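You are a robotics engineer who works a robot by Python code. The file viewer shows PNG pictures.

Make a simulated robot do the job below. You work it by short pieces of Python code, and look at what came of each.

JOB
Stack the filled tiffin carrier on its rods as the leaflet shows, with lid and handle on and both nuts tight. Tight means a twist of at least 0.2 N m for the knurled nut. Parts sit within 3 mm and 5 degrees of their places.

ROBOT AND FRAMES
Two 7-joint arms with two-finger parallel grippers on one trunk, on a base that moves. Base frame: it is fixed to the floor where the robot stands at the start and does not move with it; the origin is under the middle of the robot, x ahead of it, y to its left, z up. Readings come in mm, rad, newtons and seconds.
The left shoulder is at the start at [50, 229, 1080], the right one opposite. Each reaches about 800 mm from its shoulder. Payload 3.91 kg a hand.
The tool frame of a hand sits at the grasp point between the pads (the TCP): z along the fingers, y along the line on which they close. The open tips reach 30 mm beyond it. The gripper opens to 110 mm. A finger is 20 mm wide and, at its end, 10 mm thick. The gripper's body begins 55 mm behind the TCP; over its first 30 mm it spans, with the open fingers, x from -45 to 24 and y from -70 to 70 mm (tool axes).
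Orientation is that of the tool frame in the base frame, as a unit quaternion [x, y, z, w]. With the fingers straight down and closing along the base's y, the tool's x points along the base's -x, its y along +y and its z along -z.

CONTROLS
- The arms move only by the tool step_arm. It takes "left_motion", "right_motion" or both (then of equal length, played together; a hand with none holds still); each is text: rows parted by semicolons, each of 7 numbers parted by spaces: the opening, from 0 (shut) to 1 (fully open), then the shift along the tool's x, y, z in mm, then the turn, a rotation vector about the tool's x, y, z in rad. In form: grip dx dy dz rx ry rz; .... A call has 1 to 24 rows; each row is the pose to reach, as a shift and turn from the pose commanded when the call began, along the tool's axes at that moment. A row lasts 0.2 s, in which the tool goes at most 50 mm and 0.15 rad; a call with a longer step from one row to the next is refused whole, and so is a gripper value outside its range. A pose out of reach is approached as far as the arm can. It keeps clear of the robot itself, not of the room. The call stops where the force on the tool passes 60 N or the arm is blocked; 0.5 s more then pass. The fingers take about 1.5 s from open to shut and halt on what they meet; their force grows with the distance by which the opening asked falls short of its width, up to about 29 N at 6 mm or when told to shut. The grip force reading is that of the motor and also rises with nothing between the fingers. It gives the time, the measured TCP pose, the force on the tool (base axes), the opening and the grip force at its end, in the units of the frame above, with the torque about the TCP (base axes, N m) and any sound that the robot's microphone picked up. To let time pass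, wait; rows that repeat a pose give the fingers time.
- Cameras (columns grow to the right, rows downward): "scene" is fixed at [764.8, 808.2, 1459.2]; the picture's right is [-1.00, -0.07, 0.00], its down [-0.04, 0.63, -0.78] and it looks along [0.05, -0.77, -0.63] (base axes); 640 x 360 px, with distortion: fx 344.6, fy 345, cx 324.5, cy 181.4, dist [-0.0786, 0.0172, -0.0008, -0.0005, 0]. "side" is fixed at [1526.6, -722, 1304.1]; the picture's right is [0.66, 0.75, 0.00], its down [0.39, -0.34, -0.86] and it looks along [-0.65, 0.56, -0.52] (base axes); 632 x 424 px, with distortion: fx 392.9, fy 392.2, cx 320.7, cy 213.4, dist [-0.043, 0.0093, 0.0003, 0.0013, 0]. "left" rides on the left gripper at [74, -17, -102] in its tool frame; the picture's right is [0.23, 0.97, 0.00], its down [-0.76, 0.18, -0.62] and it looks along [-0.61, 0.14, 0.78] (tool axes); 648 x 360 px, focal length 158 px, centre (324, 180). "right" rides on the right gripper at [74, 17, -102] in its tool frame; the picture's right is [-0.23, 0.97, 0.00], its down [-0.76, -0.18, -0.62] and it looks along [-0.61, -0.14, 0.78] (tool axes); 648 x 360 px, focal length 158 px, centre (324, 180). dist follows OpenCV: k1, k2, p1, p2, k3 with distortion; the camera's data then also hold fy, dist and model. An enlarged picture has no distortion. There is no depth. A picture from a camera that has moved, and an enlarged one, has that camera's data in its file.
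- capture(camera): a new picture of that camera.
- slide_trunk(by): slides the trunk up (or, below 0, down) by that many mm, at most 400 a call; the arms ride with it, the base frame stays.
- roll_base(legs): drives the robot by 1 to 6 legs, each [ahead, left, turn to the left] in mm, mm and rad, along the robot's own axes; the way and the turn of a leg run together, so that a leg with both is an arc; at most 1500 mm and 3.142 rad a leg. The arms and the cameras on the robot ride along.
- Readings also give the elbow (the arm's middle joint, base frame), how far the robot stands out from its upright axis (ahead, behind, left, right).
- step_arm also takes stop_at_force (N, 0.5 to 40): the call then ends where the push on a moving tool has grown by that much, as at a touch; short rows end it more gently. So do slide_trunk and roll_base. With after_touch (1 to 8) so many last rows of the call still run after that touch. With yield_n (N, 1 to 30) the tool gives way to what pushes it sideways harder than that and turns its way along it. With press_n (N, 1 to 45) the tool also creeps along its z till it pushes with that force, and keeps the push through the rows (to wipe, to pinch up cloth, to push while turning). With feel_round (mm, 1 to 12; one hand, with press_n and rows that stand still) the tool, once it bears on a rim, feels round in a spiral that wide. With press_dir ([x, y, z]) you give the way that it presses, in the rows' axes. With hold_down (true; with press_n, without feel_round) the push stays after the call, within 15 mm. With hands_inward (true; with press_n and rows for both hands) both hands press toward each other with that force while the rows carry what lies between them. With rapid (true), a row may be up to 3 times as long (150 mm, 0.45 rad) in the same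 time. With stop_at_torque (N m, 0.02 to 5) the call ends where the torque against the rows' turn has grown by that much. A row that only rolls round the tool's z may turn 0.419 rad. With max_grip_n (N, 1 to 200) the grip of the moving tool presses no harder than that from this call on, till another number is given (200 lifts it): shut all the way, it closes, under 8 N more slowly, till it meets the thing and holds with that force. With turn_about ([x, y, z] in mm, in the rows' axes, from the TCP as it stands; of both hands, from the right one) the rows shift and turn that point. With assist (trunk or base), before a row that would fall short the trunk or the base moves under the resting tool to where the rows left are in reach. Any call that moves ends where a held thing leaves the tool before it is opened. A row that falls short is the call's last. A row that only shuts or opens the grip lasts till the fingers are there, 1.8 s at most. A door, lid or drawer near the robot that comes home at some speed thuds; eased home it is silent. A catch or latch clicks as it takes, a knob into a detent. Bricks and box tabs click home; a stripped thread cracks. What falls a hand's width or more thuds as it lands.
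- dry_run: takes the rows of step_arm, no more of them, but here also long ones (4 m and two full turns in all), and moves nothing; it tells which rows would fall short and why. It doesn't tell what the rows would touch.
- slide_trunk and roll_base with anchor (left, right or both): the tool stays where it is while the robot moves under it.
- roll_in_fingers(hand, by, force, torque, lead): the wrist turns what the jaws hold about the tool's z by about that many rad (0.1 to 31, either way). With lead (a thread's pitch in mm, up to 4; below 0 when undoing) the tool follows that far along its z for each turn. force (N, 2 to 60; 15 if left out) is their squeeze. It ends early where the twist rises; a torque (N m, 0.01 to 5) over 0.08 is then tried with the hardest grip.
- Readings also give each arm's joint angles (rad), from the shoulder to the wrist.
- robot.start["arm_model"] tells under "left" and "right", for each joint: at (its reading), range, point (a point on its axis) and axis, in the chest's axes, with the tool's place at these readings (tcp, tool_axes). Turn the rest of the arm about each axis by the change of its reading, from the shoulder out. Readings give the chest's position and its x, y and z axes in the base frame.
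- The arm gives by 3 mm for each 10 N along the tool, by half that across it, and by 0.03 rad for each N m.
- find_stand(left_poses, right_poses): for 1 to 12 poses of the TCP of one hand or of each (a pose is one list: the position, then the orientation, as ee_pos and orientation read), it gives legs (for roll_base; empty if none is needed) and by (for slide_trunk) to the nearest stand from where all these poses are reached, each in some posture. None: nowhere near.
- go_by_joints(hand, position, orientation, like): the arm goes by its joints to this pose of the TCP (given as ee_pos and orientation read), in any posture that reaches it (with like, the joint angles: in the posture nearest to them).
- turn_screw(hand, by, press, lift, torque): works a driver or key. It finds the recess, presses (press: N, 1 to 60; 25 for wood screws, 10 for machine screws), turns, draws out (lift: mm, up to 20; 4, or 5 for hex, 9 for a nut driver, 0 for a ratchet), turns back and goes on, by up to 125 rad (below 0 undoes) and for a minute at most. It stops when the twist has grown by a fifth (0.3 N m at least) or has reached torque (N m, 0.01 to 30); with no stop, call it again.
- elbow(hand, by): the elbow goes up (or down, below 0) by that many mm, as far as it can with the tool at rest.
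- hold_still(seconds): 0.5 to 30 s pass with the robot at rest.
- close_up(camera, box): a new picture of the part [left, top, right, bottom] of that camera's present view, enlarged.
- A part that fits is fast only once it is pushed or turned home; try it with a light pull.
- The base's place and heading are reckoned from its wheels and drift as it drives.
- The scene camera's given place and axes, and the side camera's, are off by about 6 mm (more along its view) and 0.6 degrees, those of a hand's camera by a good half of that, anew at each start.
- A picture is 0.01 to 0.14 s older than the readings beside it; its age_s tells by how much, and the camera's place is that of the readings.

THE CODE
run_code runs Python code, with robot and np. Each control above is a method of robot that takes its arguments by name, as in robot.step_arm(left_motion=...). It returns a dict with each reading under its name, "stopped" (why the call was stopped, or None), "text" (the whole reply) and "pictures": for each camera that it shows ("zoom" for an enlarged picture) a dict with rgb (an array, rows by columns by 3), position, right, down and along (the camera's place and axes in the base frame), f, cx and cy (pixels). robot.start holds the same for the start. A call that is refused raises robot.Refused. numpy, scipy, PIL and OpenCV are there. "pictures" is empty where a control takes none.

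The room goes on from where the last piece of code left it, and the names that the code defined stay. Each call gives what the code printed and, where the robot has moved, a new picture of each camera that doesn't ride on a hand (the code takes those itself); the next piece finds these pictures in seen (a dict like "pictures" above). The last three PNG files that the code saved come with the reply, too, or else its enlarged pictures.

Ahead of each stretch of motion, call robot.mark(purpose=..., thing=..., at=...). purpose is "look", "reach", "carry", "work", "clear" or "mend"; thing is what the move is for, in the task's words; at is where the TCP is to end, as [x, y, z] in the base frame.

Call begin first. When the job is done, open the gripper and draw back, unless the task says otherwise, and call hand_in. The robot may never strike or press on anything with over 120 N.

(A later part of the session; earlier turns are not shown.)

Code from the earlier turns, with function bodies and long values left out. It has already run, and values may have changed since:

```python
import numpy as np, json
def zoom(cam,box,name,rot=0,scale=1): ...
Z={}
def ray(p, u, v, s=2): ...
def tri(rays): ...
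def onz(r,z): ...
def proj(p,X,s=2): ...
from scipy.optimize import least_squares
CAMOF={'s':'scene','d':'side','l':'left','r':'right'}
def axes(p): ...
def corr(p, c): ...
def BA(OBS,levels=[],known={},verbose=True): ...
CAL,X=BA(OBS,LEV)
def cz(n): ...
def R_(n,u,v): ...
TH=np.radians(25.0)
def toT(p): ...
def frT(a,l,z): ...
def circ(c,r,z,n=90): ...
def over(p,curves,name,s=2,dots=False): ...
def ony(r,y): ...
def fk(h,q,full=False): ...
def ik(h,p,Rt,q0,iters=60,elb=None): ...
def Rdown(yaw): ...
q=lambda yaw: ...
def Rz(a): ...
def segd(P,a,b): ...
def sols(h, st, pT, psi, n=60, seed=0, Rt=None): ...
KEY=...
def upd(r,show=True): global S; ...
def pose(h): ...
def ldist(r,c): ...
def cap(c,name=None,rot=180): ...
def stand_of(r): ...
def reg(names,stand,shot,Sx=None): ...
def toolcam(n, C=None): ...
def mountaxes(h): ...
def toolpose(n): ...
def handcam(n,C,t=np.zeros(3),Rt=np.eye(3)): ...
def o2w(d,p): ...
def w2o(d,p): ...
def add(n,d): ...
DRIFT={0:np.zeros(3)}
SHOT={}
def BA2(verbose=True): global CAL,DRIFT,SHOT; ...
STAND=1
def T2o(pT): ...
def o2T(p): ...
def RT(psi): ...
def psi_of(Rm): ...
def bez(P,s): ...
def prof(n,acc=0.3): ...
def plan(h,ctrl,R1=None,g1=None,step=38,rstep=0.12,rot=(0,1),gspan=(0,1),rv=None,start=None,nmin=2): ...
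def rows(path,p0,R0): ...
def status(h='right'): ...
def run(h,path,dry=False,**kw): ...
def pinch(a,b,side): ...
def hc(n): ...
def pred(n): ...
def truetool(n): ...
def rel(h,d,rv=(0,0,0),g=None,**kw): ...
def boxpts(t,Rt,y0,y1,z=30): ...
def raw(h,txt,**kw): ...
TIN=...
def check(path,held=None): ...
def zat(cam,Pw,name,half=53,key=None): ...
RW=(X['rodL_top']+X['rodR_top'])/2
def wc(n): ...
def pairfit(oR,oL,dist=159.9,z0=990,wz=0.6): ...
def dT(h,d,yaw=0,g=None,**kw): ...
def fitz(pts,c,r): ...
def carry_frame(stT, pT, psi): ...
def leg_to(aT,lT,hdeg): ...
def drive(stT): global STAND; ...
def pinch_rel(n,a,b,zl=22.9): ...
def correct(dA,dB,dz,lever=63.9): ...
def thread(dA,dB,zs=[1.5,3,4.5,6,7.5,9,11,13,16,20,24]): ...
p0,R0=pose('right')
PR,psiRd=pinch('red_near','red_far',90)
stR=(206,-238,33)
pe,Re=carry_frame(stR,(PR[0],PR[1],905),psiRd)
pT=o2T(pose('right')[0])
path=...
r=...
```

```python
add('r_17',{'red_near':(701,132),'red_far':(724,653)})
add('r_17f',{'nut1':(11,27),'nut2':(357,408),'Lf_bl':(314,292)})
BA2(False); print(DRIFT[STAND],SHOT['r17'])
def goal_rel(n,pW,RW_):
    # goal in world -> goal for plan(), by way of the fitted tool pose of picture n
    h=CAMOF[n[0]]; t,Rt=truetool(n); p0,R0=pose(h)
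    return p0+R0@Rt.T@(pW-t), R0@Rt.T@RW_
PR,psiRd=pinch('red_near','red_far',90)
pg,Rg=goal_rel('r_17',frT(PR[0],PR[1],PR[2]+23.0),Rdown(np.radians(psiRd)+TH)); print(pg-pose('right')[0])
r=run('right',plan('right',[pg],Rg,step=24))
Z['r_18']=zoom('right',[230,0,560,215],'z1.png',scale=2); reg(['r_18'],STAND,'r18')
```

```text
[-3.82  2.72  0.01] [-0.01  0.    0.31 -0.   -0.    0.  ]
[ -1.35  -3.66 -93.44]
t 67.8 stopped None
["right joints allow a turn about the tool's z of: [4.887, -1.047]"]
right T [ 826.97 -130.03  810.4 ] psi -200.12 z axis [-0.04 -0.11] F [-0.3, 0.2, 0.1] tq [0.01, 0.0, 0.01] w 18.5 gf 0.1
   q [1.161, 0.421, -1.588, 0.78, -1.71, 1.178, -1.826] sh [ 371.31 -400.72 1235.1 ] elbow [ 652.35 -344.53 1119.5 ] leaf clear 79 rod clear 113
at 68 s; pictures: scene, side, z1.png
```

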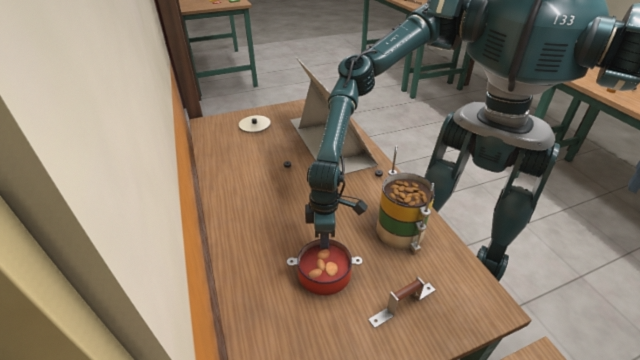

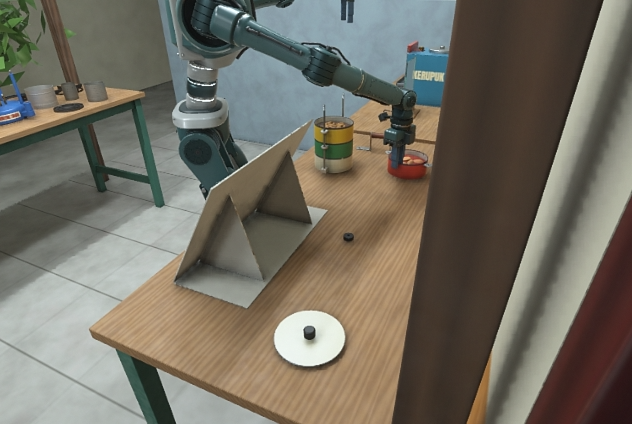

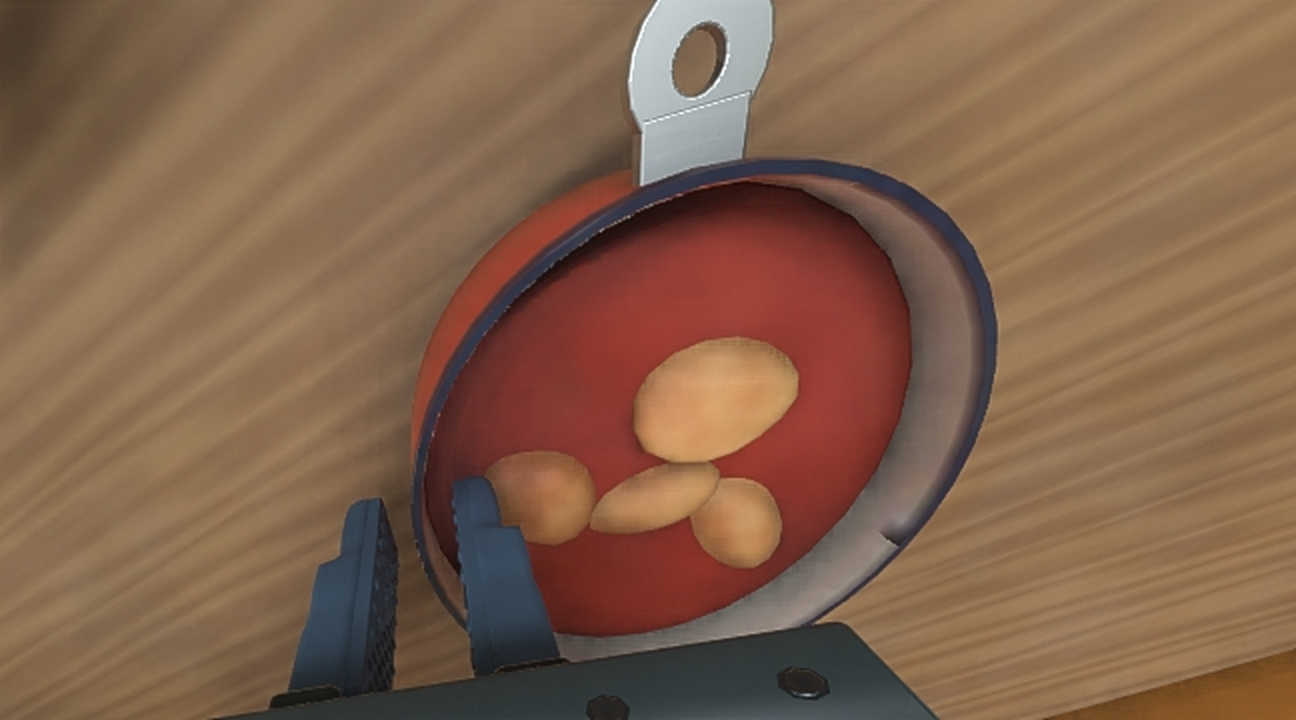

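```python
r=raw('right','0 -0.4 0 0 0 0 0')
robot.mark(purpose='carry',thing='red tin',at=list(T2o((538,-124,965))))
r=raw('right','0 0 0 -2 0 0 0; 0 0 0 -7 0 0 0; 0 0 0 -13 0 0 0; 0 0 0 -18 0 0 0; 0 0 0 -20 0 0 0')
Z['r_19']=zoom('right',[230,0,560,215],'z1.png',scale=2); reg(['r_19'],STAND,'r19')
RC=toT((X['rodL_top']+X['rodR_top'])/2); dR=toT(X['rodL_top']-X['rodR_top']); psiR=np.degrees(np.arctan2(dR[1],dR[0])); print(RC,psiR)
tg=(RC[0]-64.3,RC[1]+0.2)
path=plan('right',[T2o((830,-131,1020)),T2o((790,-128,1130)),T2o((tg[0]+20,tg[1],1150)),T2o((tg[0],tg[1],1125)),T2o((tg[0],tg[1],1100)),T2o((tg[0],tg[1],1012))],RT(psiR),step=38,rot=(0.05,0.8))
check(path,TIN); run('right',path,dry=True)
```

```text
t 68.3 stopped None
["right joints allow a turn about the tool's z of: [4.887, -1.047]"]
right T [ 828.1  -130.43  811.  ] psi -200.01 z axis [-0.04 -0.11] F [-1.0, -0.6, 0.6] tq [0.04, -0.03, 0.03] w 3.5 gf 28.8
   q [1.161, 0.421, -1.587, 0.775, -1.709, 1.178, -1.831] sh [ 371.09 -400.73 1235.14] elbow [ 653.56 -343.55 1120.6 ] leaf clear 80 rod clear 114
t 69.6 stopped None
["right joints allow a turn about the tool's z of: [4.712, -1.222]"]
right T [ 826.91 -131.87  830.7 ] psi -200.12 z axis [0. 0.] F [0.2, -0.5, -2.9] tq [-0.24, 0.0, 0.01] w 3.5 gf 28.9
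   q [1.194, 0.466, -1.588, 0.864, -1.714, 1.211, -1.787] sh [ 371.72 -400.79 1235.02] elbow [ 663.12 -357.39 1130.1 ] leaf clear 82 rod clear 128
[ 602.16 -124.14  975.06] 89.86844546302595
[[ 827 -132  835  264  146  367  172  763]
 [ 827 -132  847  262  147  363  172  775]
 [ 827 -132  866  259  146  358  173  794]
 [ 826 -131  890  259  145  351  175  818]
 [ 822 -131  918  259  147  343  178  846]
 [ 816 -131  949  255  153  332  181  877]
 [ 807 -130  980  251  158  323  181  908]
 [ 793 -130 1009  251  158  312  173  937]
 [ 774 -129 1035  254  162  303  162  963]
 [ 752 -129 1059  262  163  290  145  987]
 [ 727 -128 1079  274  151  277  129 1007]
 [ 699 -127 1095  287  140  263  114 1023]
 [ 669 -126 1107  291  133  252  100 1035]
 [ 637 -126 1115  297  131  244   89 1043]
 [ 605 -125 1118  302  133  237   80 1046]
 [ 573 -124 1114  307  130  234   71 1042]
 [ 548 -124 1096  311  122  232   52 1024]
 [ 540 -124 1070  302  107  228   27  998]
 [ 538 -124 1046  293   95  225   14  974]
 [ 538 -124 1028  287   89  223   14  956]
 [ 538 -124 1016  283   87  221   14  944]
 [ 538 -124 1012  282   86  221   10  940]]
22 rows; every row is in reach
at 70 s; pictures: scene, side, z1.png
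```

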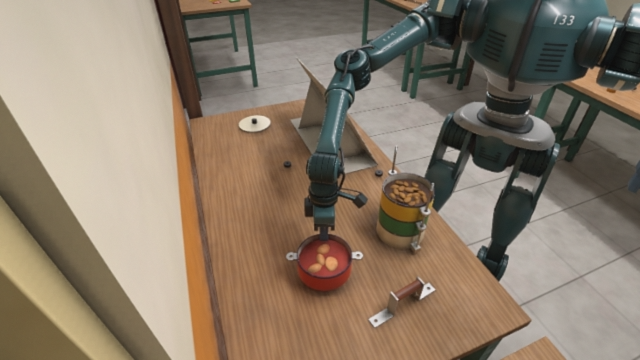

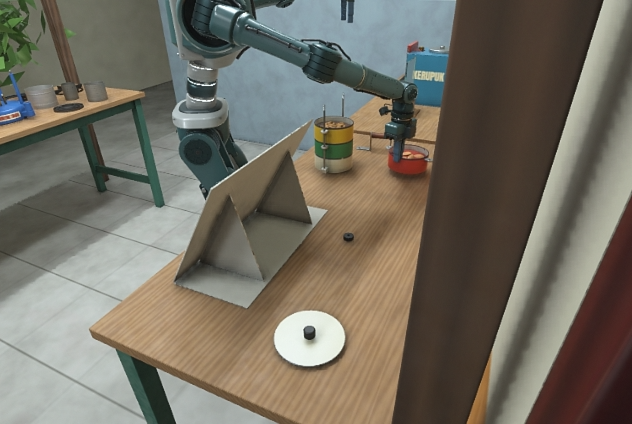

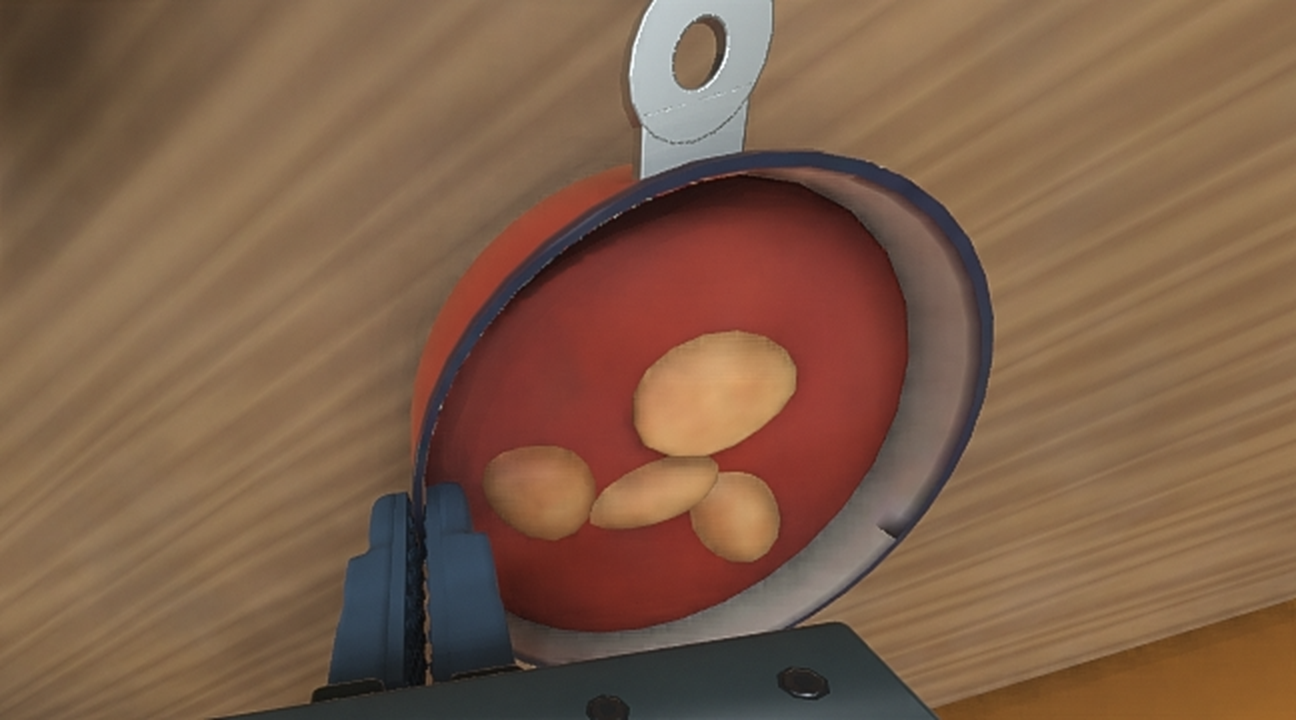

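```python
r=run('right',path)
Z['s_20']=zat('scene',RW,'z1.png',53); Z['d_20']=zat('side',RW,'z2.png',45)
Z['r_20']=zoom('right',[260,0,520,145],'z3.png',scale=2); reg(['r_20'],STAND,'r20')
pred('s_20');pred('d_20');pred('r_20')
```

```text
t 74.5 stopped None
["right joints allow a turn about the tool's z of: [2.443, -3.491]"]
right T [ 536.87 -123.93 1012.3 ] psi 89.99 z axis [-0.24  0.39] F [0.5, -0.1, -3.9] tq [-0.08, 0.18, -0.01] w 3.5 gf 28.6
   q [1.447, 0.606, -1.562, 2.155, -1.689, 1.567, 0.555] sh [ 371.39 -399.33 1235.27] elbow [ 678.52 -387.47 1203.  ] leaf clear 144 rod clear 176
s_20 {'rodR_top': (422.7, 154.0), 'rodL_top': (862.6, 599.6), 'nut1': (214.2, 459.7)}
d_20 {'rodR_top': (498.2, 517.5), 'rodL_top': (759.6, 348.0), 'Lf_tl': (344.3, 712.6)}
r_20 {'rodL_top': (710.5, 98.7), 'red_near': (1099.3, 16.2), 'blockL': (471.8, 212.3)}
at 74 s; pictures: scene, side, z1.png, z2.png, z3.png
```

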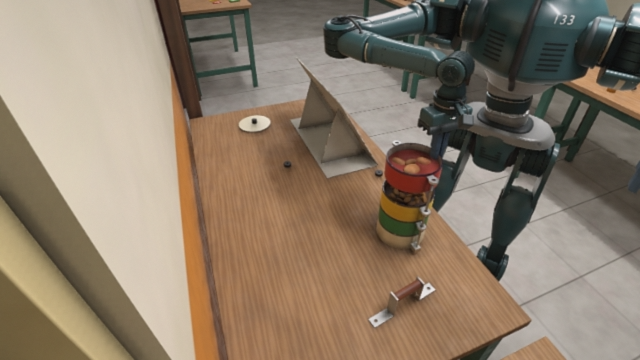

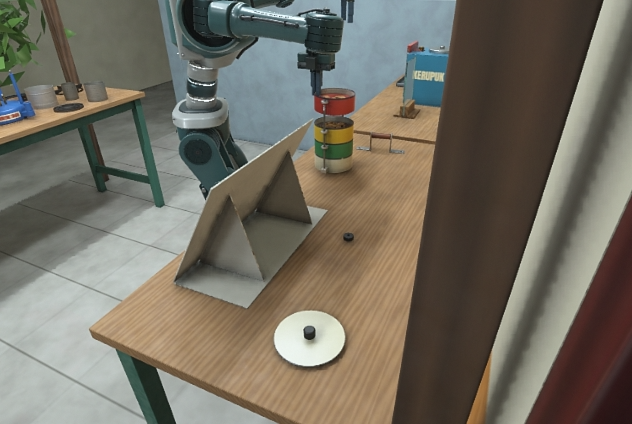

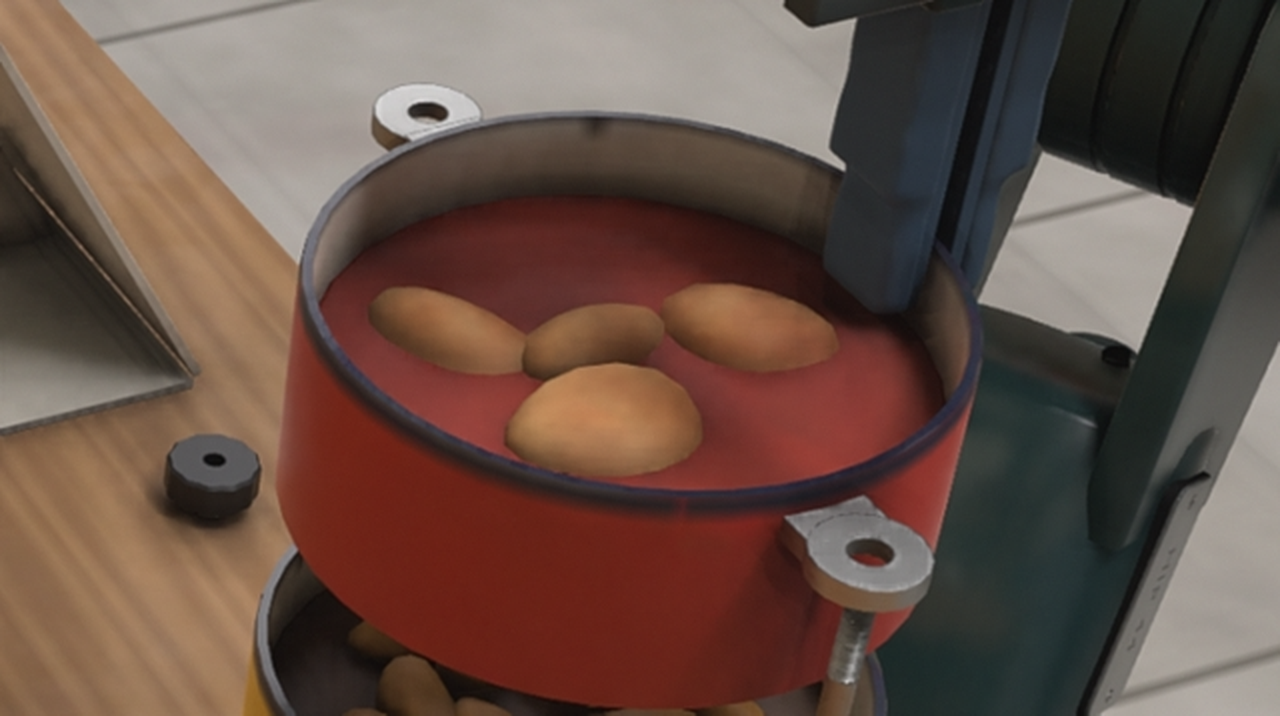

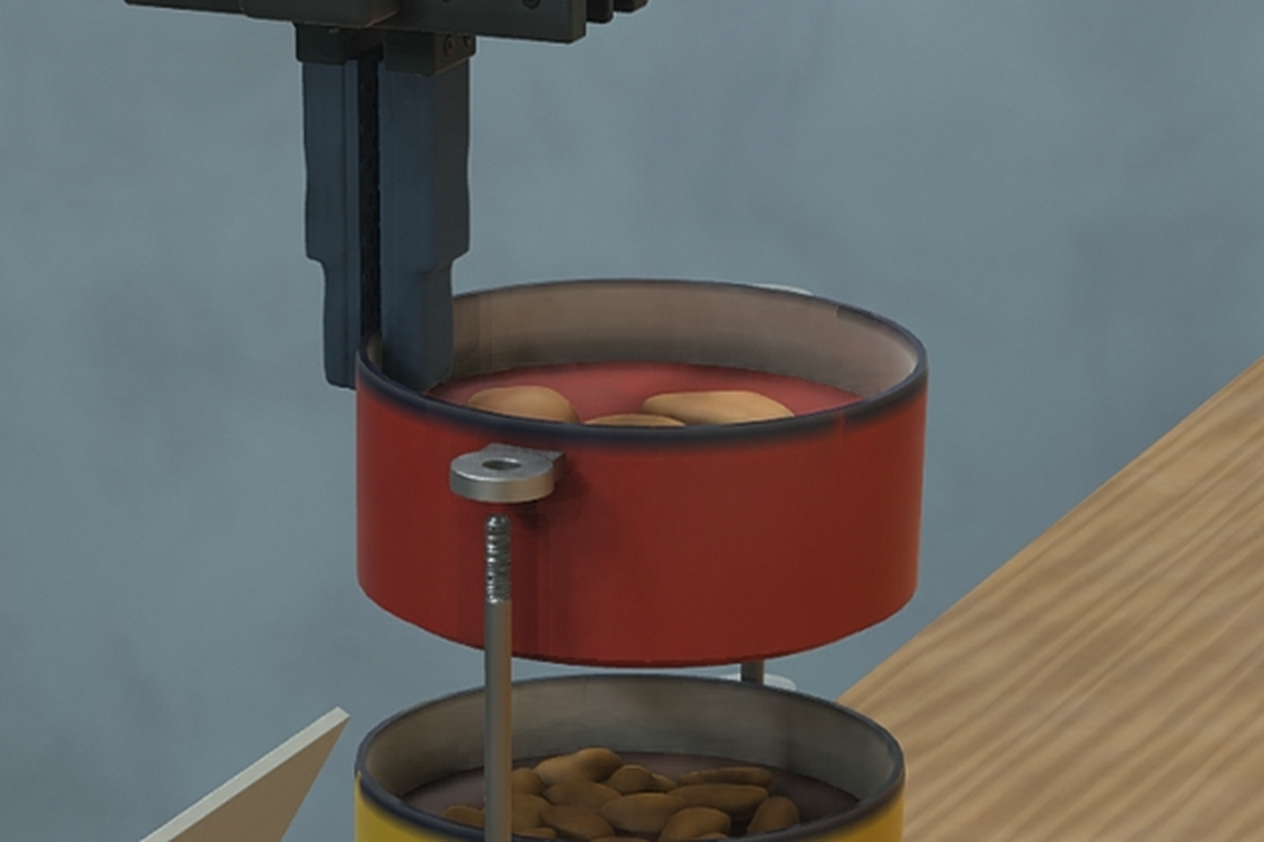

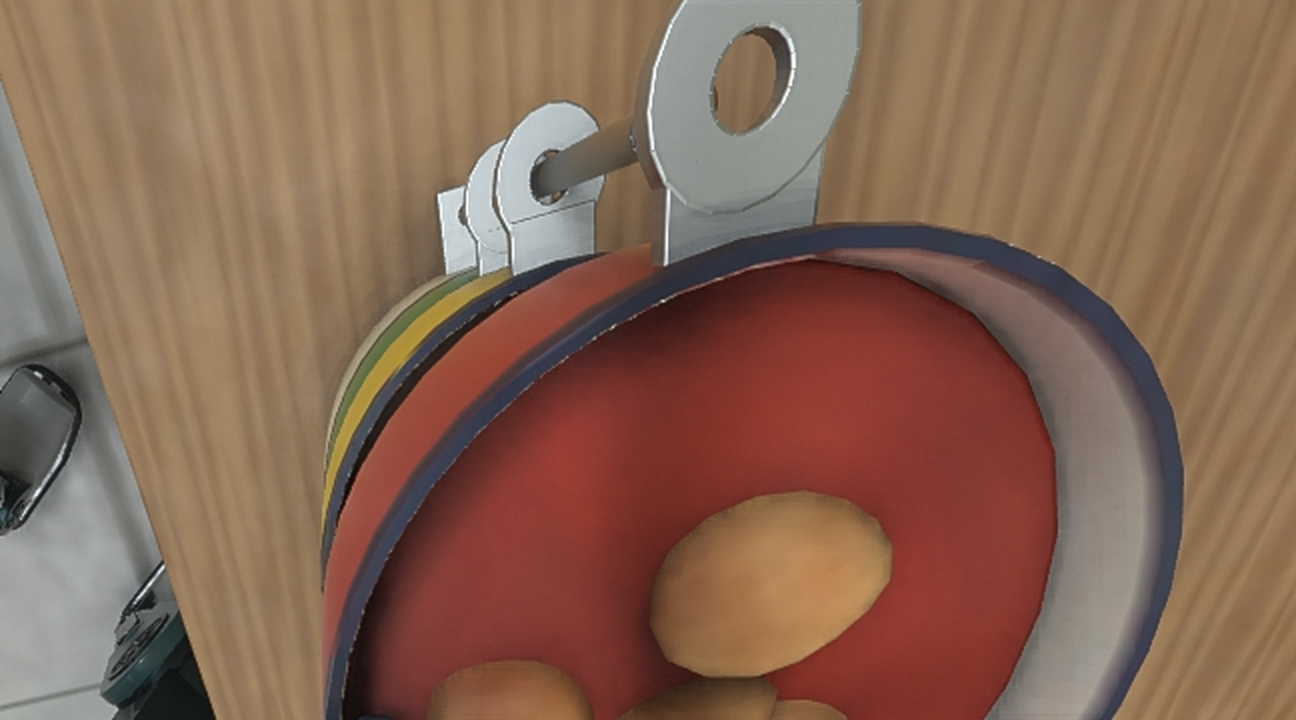

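```python
add('r_20',{'blockL':(469,215)})
BA2(False)
dA,dB=pairfit([('s_20',427,111),('d_20',502,465)],[('s_20',870,552),('r_20',753,79)])
if max(np.abs(dA[:2]).max(),np.abs(dB[:2]).max())<1.1 and abs(dA[0]-dB[0])<1.0:
    r=thread(dA,dB,[2,4,6,7.5,9,10.5,12,14,17,21,26])
    Z['s_21']=zat('scene',RW-[0,0,25],'z1.png',60)
```

```text
R [ 0.85  0.37 11.49] L [ 1.32  0.26 11.82] res [ 0.2 -0.5  0.3  0.2  0.3  0.5  0.4  0.5 -0.1 -0.7]
at 74 s; pictures: none, as the robot has not moved
```

```python
m=(dA+dB)/2; p0,R0=pose('right'); o=Rz(-DRIFT[STAND][2])@frT(-m[0],-m[1]-0.2,0)
R1=Rz(0.003)@R0
r=run('right',[(p0+o+np.array([0,0,-z]),R1,0) for z in [1.5,3.5,5.5,7,8.5,10,12,14,17,21,26]],stop_at_force=3)
Z['s_21']=zat('scene',RW-[0,0,25],'z1.png',60)
```

```text
t 77.0 stopped None
["right joints allow a turn about the tool's z of: [2.443, -3.491]"]
right T [ 538.01 -124.06  986.7 ] psi 89.90 z axis [-0.18  0.29] F [0.5, -0.8, -3.0] tq [-0.09, 0.2, -0.01] w 3.5 gf 28.6
   q [1.415, 0.602, -1.616, 2.143, -1.749, 1.524, 0.553] sh [ 372.43 -399.06 1234.66] elbow [ 678.31 -390.62 1191.5 ] leaf clear 132 rod clear 155
at 77 s; pictures: scene, side, z1.png
```

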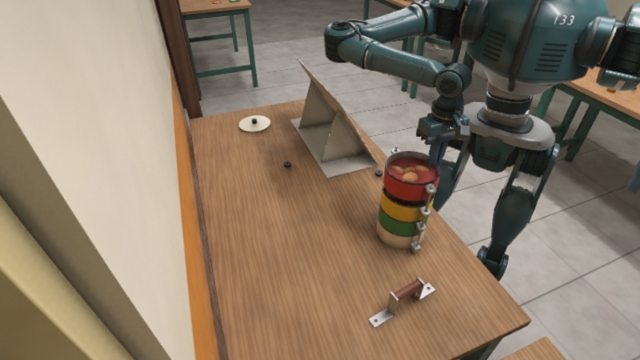

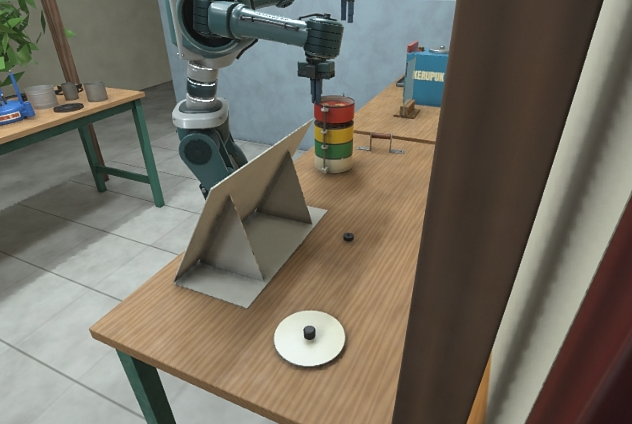

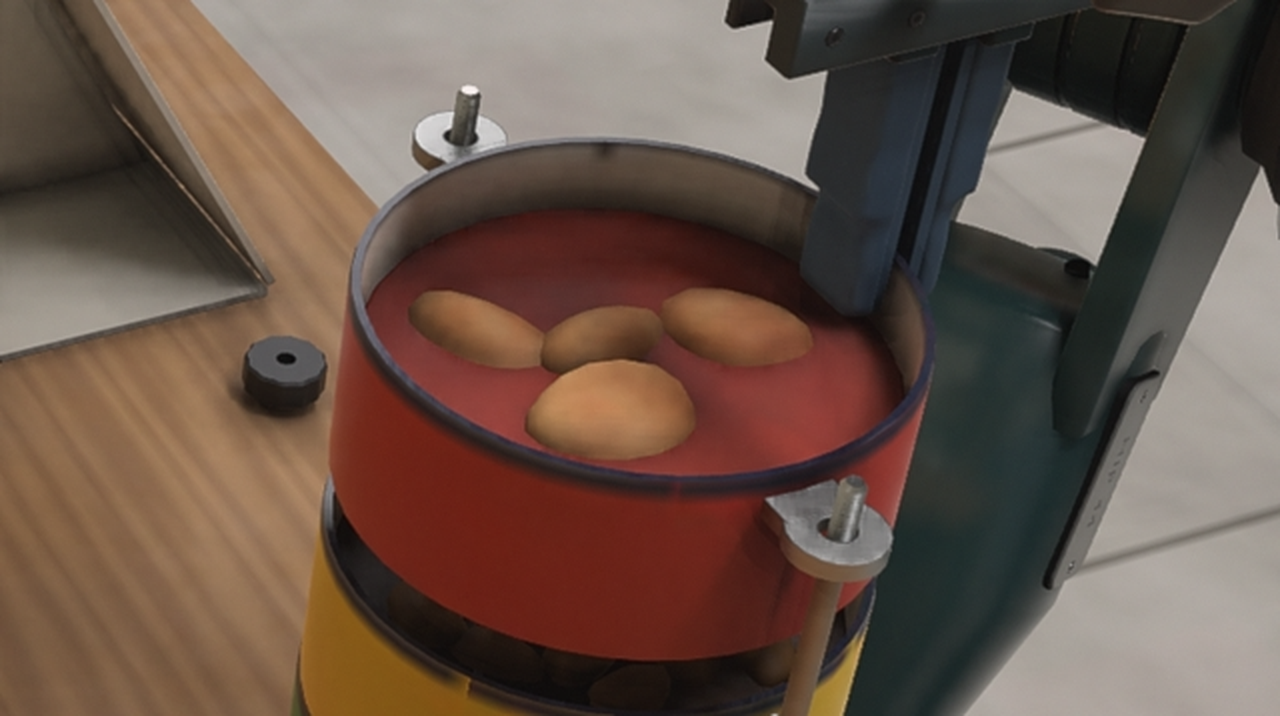

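```python
p0,R0=pose('right'); o=Rz(-DRIFT[STAND][2])@frT(-0.7,0,0)
r=run('right',[(p0+o+np.array([0,0,-z]),R0,0) for z in [3,7,11,14,16,17.5,19,20.5,22,23.5,25,26.5]],stop_at_force=3)
Z['s_22']=zat('scene',RW-[0,0,90],'z1.png',85); Z['d_22']=zat('side',RW-[0,0,100],'z2.png',60)
```

```text
t 79.4 stopped stopped in row 10 (right hand): the force on the tool changed by as much as was asked; the commanded pose now lies on the row's line, as far along as the tool got
["right joints allow a turn about the tool's z of: [2.443, -3.491]", "stopped in row 10 (right hand): the force on the tool changed by as much as was asked; the commanded pose now lies on the row's line, as far along as the tool got"]
right T [ 536.31 -122.96  967.7 ] psi 89.96 z axis [0.04 0.16] F [0.3, 0.5, -1.8] tq [-0.05, -0.01, -0.04] w 3.5 gf 28.7
   q [1.381, 0.593, -1.648, 2.129, -1.805, 1.501, 0.555] sh [ 372.3  -399.11 1234.7 ] elbow [ 678.67 -388.37 1182.7 ] leaf clear 124 rod clear 139
at 79 s; pictures: scene, side, z1.png, z2.png
```

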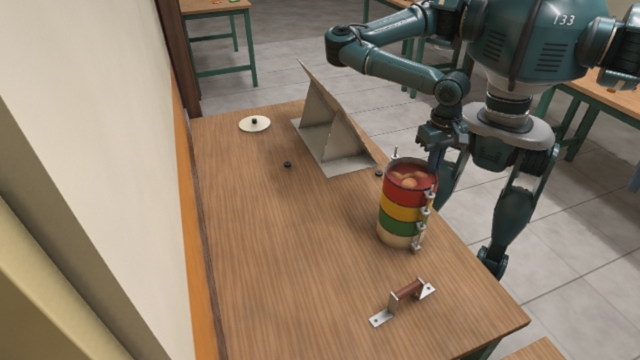

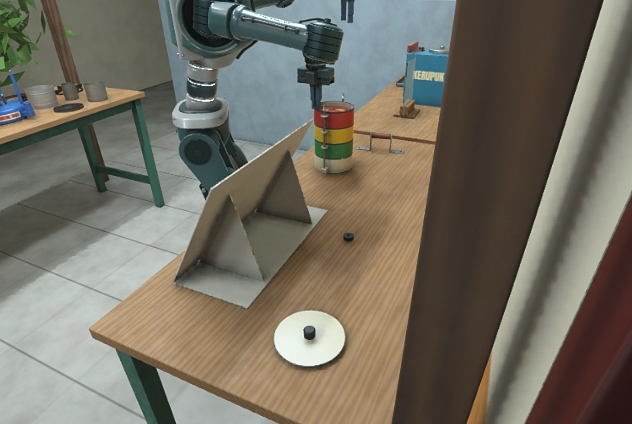

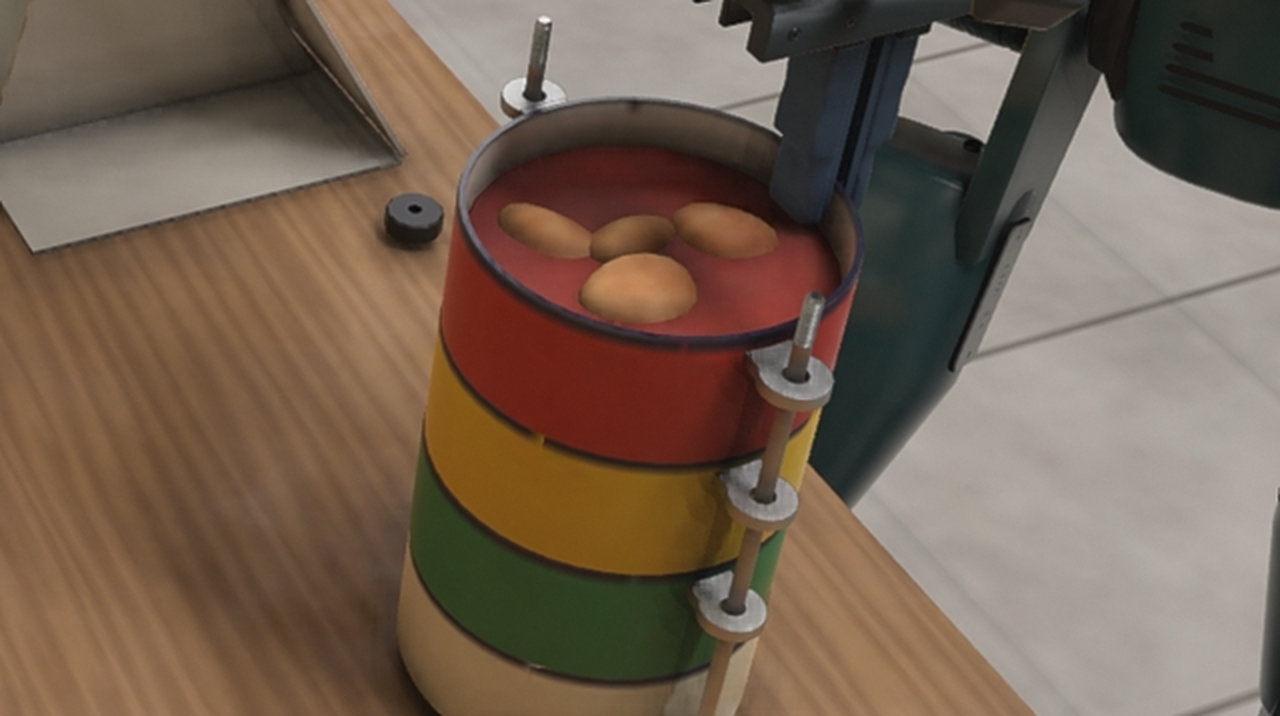

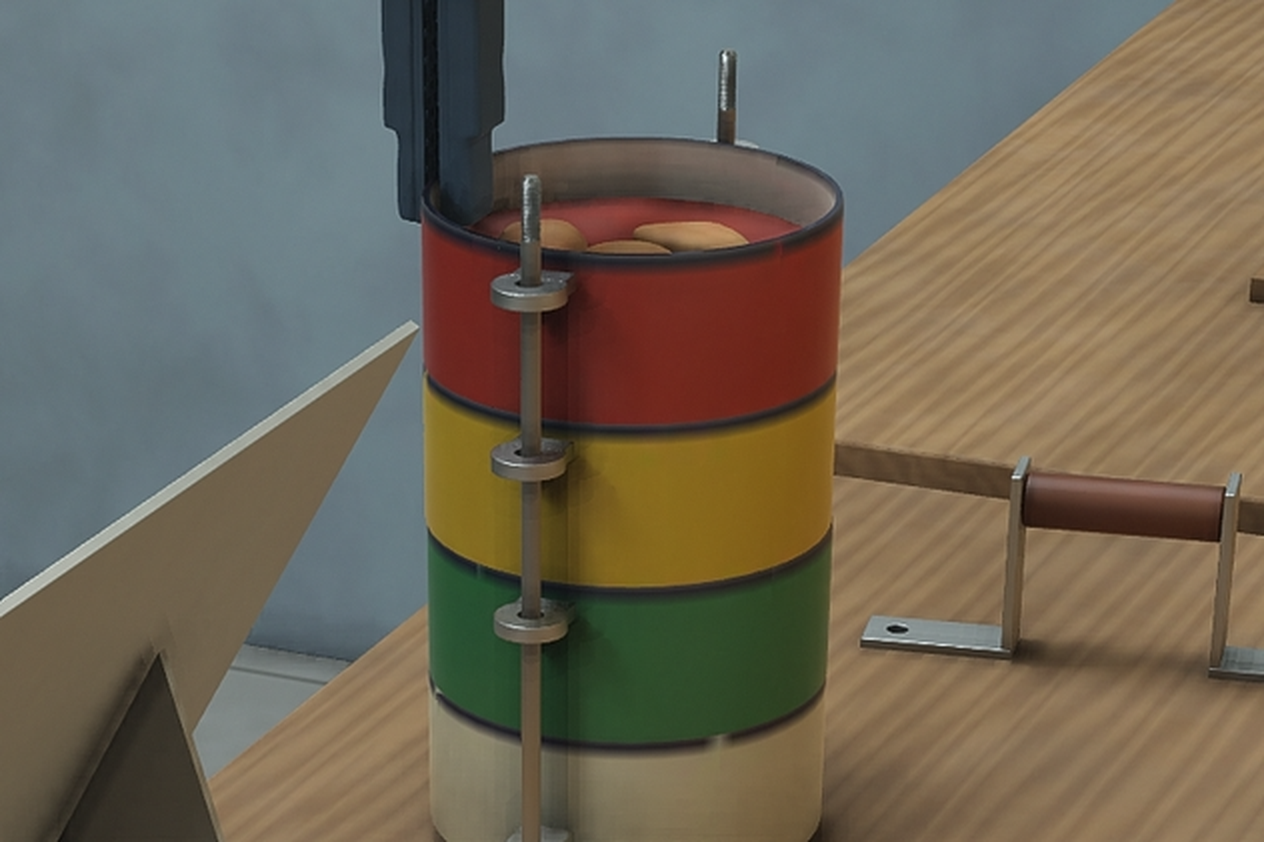

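```python
robot.mark(purpose='clear',thing='red tin',at=list(T2o((537,-124,1050))))
r=raw('right','0.17 0 0 0 0 0 0')
def zon(n,u,v,P_):
    o,d=R_(n,u,v); s=(P_[:2]-o[:2])@d[:2]/(d[:2]@d[:2]); q_=o+s*d; return round(q_[2],1),round(float(np.linalg.norm(q_[:2]-P_[:2])),1)
print('lug z R',[zon('d_22',u,v,X['rodR_top']) for u,v in[(531,285),(530,452),(531,614)]])
print('lug z L',[zon('s_22',u,v,X['rodL_top']) for u,v in[(795,376),(763,496),(732,608)]])
Z['d_lid']=zoom('side',[262,300,362,374],'z1.png',scale=2)
Z['d_han']=zoom('side',[345,118,415,165],'z2.png',scale=2)
Z['s_han']=zoom('scene',[352,270,452,330],'z3.png',scale=2)
```

```text
t 80.0 stopped None
["right joints allow a turn about the tool's z of: [2.443, -3.491]"]
right T [ 536.35 -122.87  967.7 ] psi 89.96 z axis [0.04 0.16] F [-0.1, -0.6, -0.5] tq [0.01, -0.03, -0.01] w 18.5 gf 0.0
   q [1.381, 0.593, -1.646, 2.129, -1.803, 1.499, 0.555] sh [ 372.26 -399.2  1234.8 ] elbow [ 678.67 -388.37 1182.7 ] leaf clear 124 rod clear 139
lug z R [(np.float64(943.2), 0.1), (np.float64(891.8), 0.5), (np.float64(839.7), 0.3)]
lug z L [(np.float64(942.7), 0.0), (np.float64(891.0), 0.1), (np.float64(838.6), 0.6)]
at 80 s; pictures: scene, side, z1.png, z2.png, z3.png
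```

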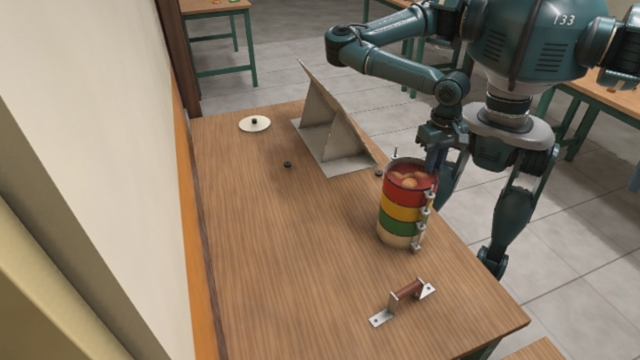

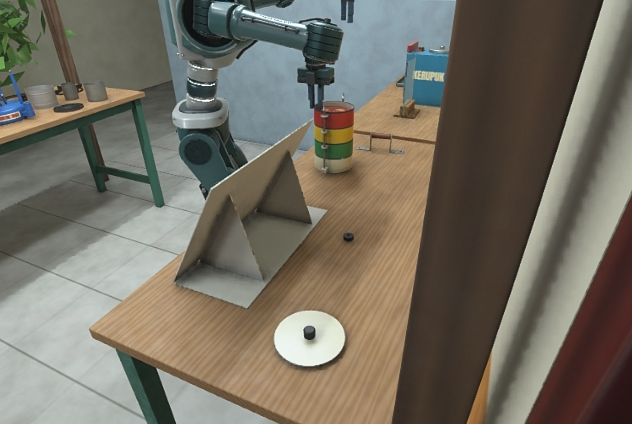

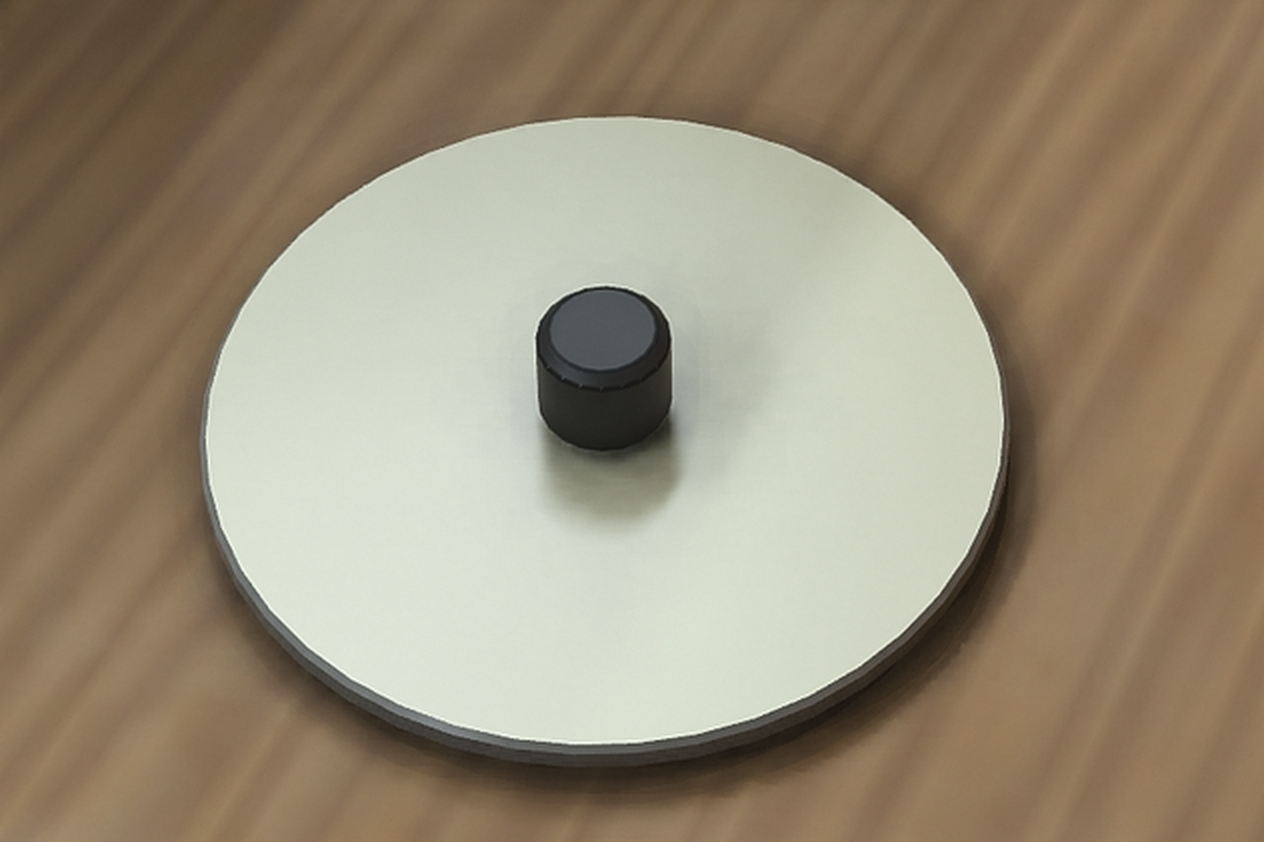

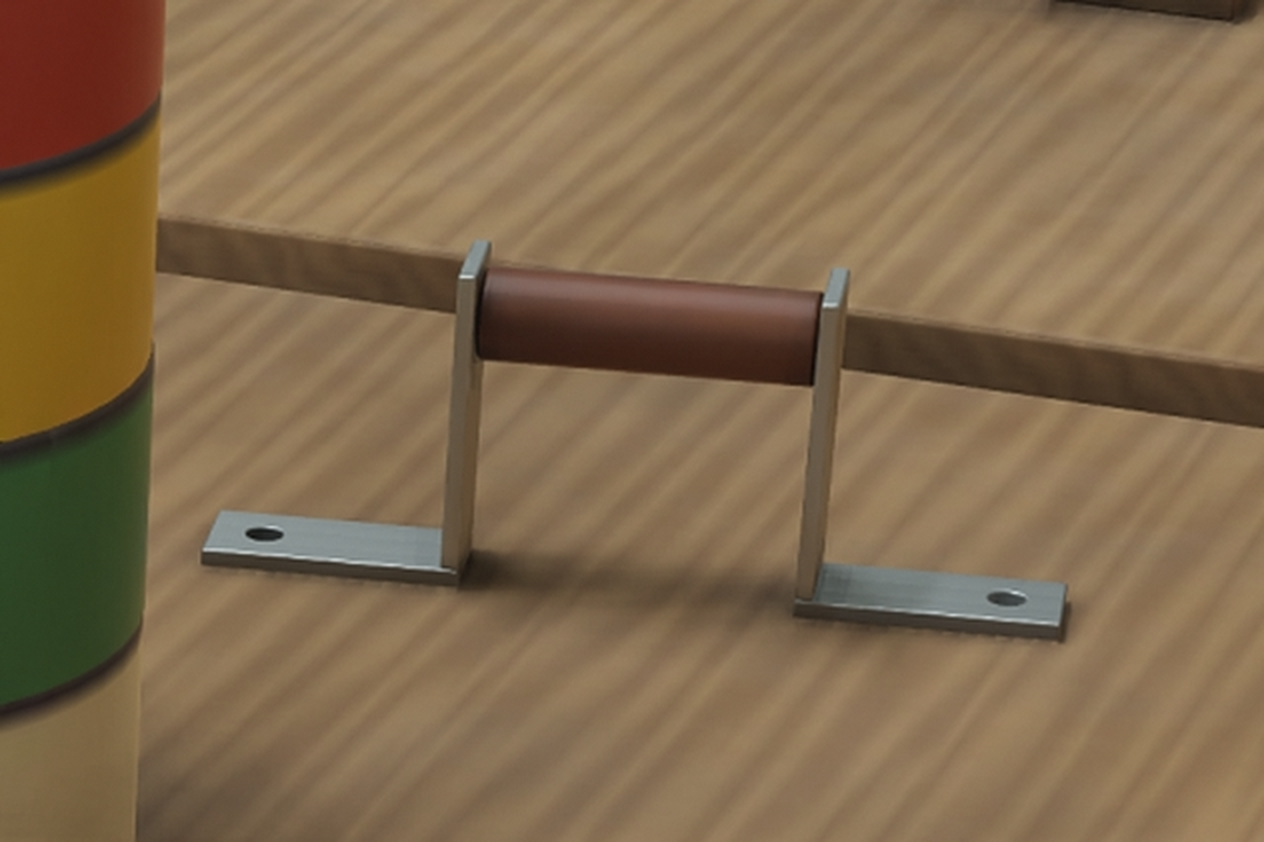

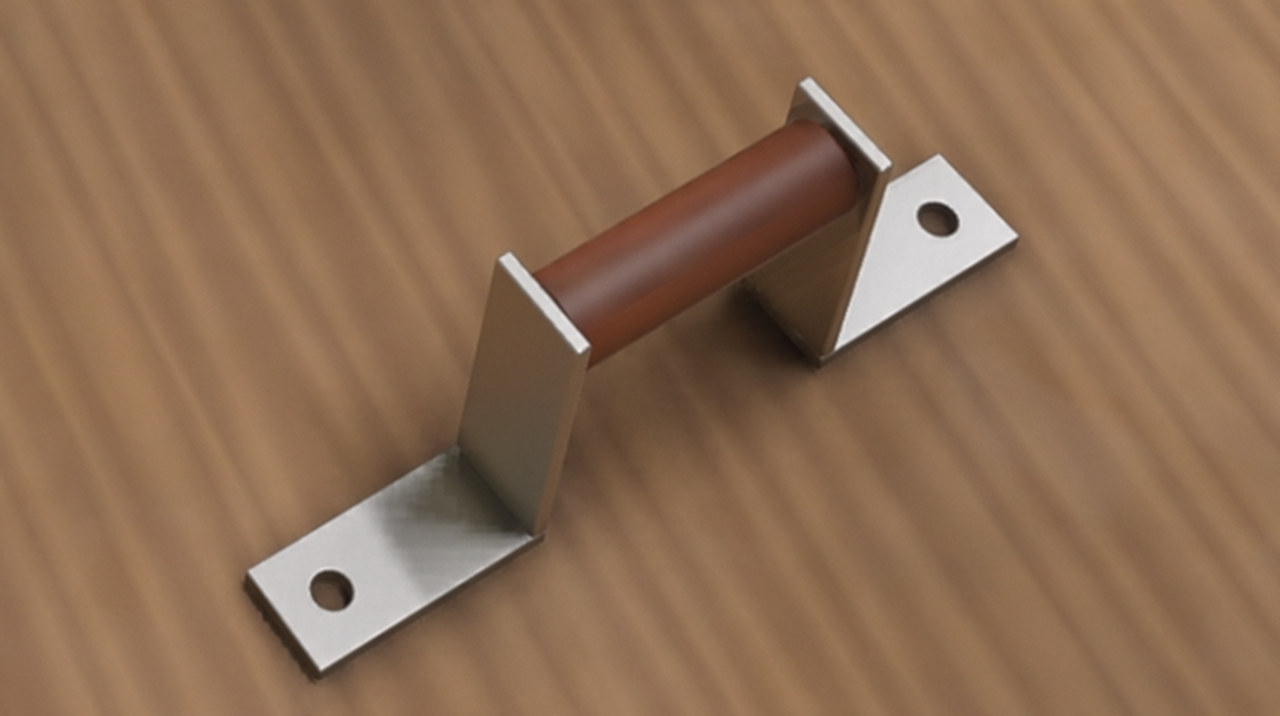

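```python
add('d_han',{'h_near':(264,534),'h_far':(1006,598)}); add('s_han',{'h_near':(938,219),'h_far':(332,590)}); add('d_lid',{'knob':(603,329)})
BA2(False)
U1=tri([R_('d_han',475,259),R_('s_han',846,123)]); U2=tri([R_('d_han',836,288),R_('s_han',544,303)]); print(toT(U1[0]),U1[1],toT(U2[0]),U2[1],np.linalg.norm(U1[0]-U2[0]))
HC=(X['h_near']+X['h_far'])/2; print('handle',toT(HC),toT(X['h_near']),toT(X['h_far']),np.linalg.norm(X['h_near']-X['h_far']))
print('bar centre',zon('d_han',648,325,HC),'bar dia',92*np.linalg.norm(HC+[0,0,55]-cz('d_han')['position'])/(2*cz('d_han')['f']))
K=X['knob']; print('knob',toT(K))
f=lambda x:[np.linalg.norm(onz(R_('d_lid',u,v),x[0])[:2]-K[:2])-x[1] for u,v in[(620,117),(590,744),(206,440),(1004,420),(300,230),(900,640)]]
s=least_squares(f,[744,65]); print('lid top z, r',s.x,s.fun)
print('knob r',[np.linalg.norm(onz(R_('d_lid',u,v),K[2]-3)[:2]-K[:2]) for u,v in[(537,342),(671,342)]])
def table(st,keys):
    print(st)
    for k in keys:
        h,p,psi=KEY[k]; d,res=sols(h,st,p,psi); print('  ',k,round(d),[(r[0],r[1],r[2],np.round(r[4][[0,1,2,6]],1).tolist()) for r in res if r[0] in(90,105,120,135)])
KEY.update({'lid':('right',(854,-858,778),90),'nut2':('right',(809,-532,771),90),'nut1':('right',(537,-372,771),135),'handle':('left',(712,78,815),190),'h_on':('left',(602,-124,1055),270),'handleR':('right',(712,78,815),190)})
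for st in [(206,-620,33,1235),(206,-680,33,1235),(215,-620,22,1235)]: table(st,['lid'])
```

```text
[674.94  72.47 806.88] [0.1, 0.1] [749.86  85.3  806.55] [0.1, 0.1] 76.01166068232685
handle [712.25  78.68 741.14] [633.44  65.3  741.17] [791.06  92.06 741.12] 159.87013231257126
bar centre (np.float64(795.3), 0.3) bar dia 20.091503452560623
knob [ 853.85 -858.61  762.15]
lid top z, r [744.09  65.32] [-0.38 -0.29 -0.15 -0.22  0.61  0.44]
knob r [np.float64(10.831833685310272), np.float64(10.880041461522941)]
(206, -620, 33, 1235)
   lid 555 [(90, 44, 617, [0.6, 1.0, -0.9, -1.2]), (105, 55, 617, [0.8, 1.1, -1.3, -1.1]), (120, 65, 617, [1.1, 1.1, -1.8, -1.1]), (135, 72, 617, [1.3, 1.1, -2.2, -1.2])]
(206, -680, 33, 1235)
   lid 551 [(90, 63, 650, [0.7, 1.0, -1.1, -1.0]), (105, 72, 650, [0.9, 1.0, -1.5, -1.0]), (120, 79, 650, [1.2, 1.0, -1.9, -1.0]), (135, 84, 650, [1.4, 0.9, -2.3, -1.1])]
(215, -620, 22, 1235)
   lid 575 [(90, 39, 647, [0.9, 0.8, -1.3, -1.2]), (105, 49, 648, [1.1, 0.8, -1.6, -1.2]), (120, 56, 647, [1.2, 0.8, -2.0, -1.2]), (135, 62, 644, [1.3, 0.7, -2.3, -1.3])]
at 80 s; pictures: none, as the robot has not moved
```

```python
KT=toT(X['knob']); stL=(205,-640,33)
pe,Re=carry_frame(stL,(KT[0],KT[1],925),90); print(o2T(pe),psi_of(Re))
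pT=o2T(pose('right')[0])
path=plan('right',[T2o((pT[0],pT[1],1060)),T2o((pT[0]+10,pT[1],1120)),T2o((760,-230,1120)),T2o((850,-400,1030)),pe],Re,0.36,step=46,gspan=(0.3,0.9))
check(path); run('right',path,dry=True)
```

```text
[ 857.72 -453.77  925.  ] 89.89540582279714
[[ 536 -123  976  275   78]
 [ 537 -123  996  279   86]
 [ 543 -126 1027  283   85]
 [ 563 -137 1059  279   82]
 [ 597 -157 1078  263   82]
 [ 633 -182 1086  235   83]
 [ 668 -210 1086  208   96]
 [ 702 -239 1081  180  117]
 [ 734 -269 1071  157  146]
 [ 763 -300 1059  141  179]
 [ 790 -331 1042  127  199]
 [ 814 -363 1021  113  221]
 [ 833 -394  997  111  244]
 [ 847 -420  972  115  265]
 [ 854 -440  948  119  280]
 [ 857 -450  931  123  289]
 [ 858 -454  925  123  292]]
17 rows; every row is in reach
at 80 s; pictures: scene, side
```

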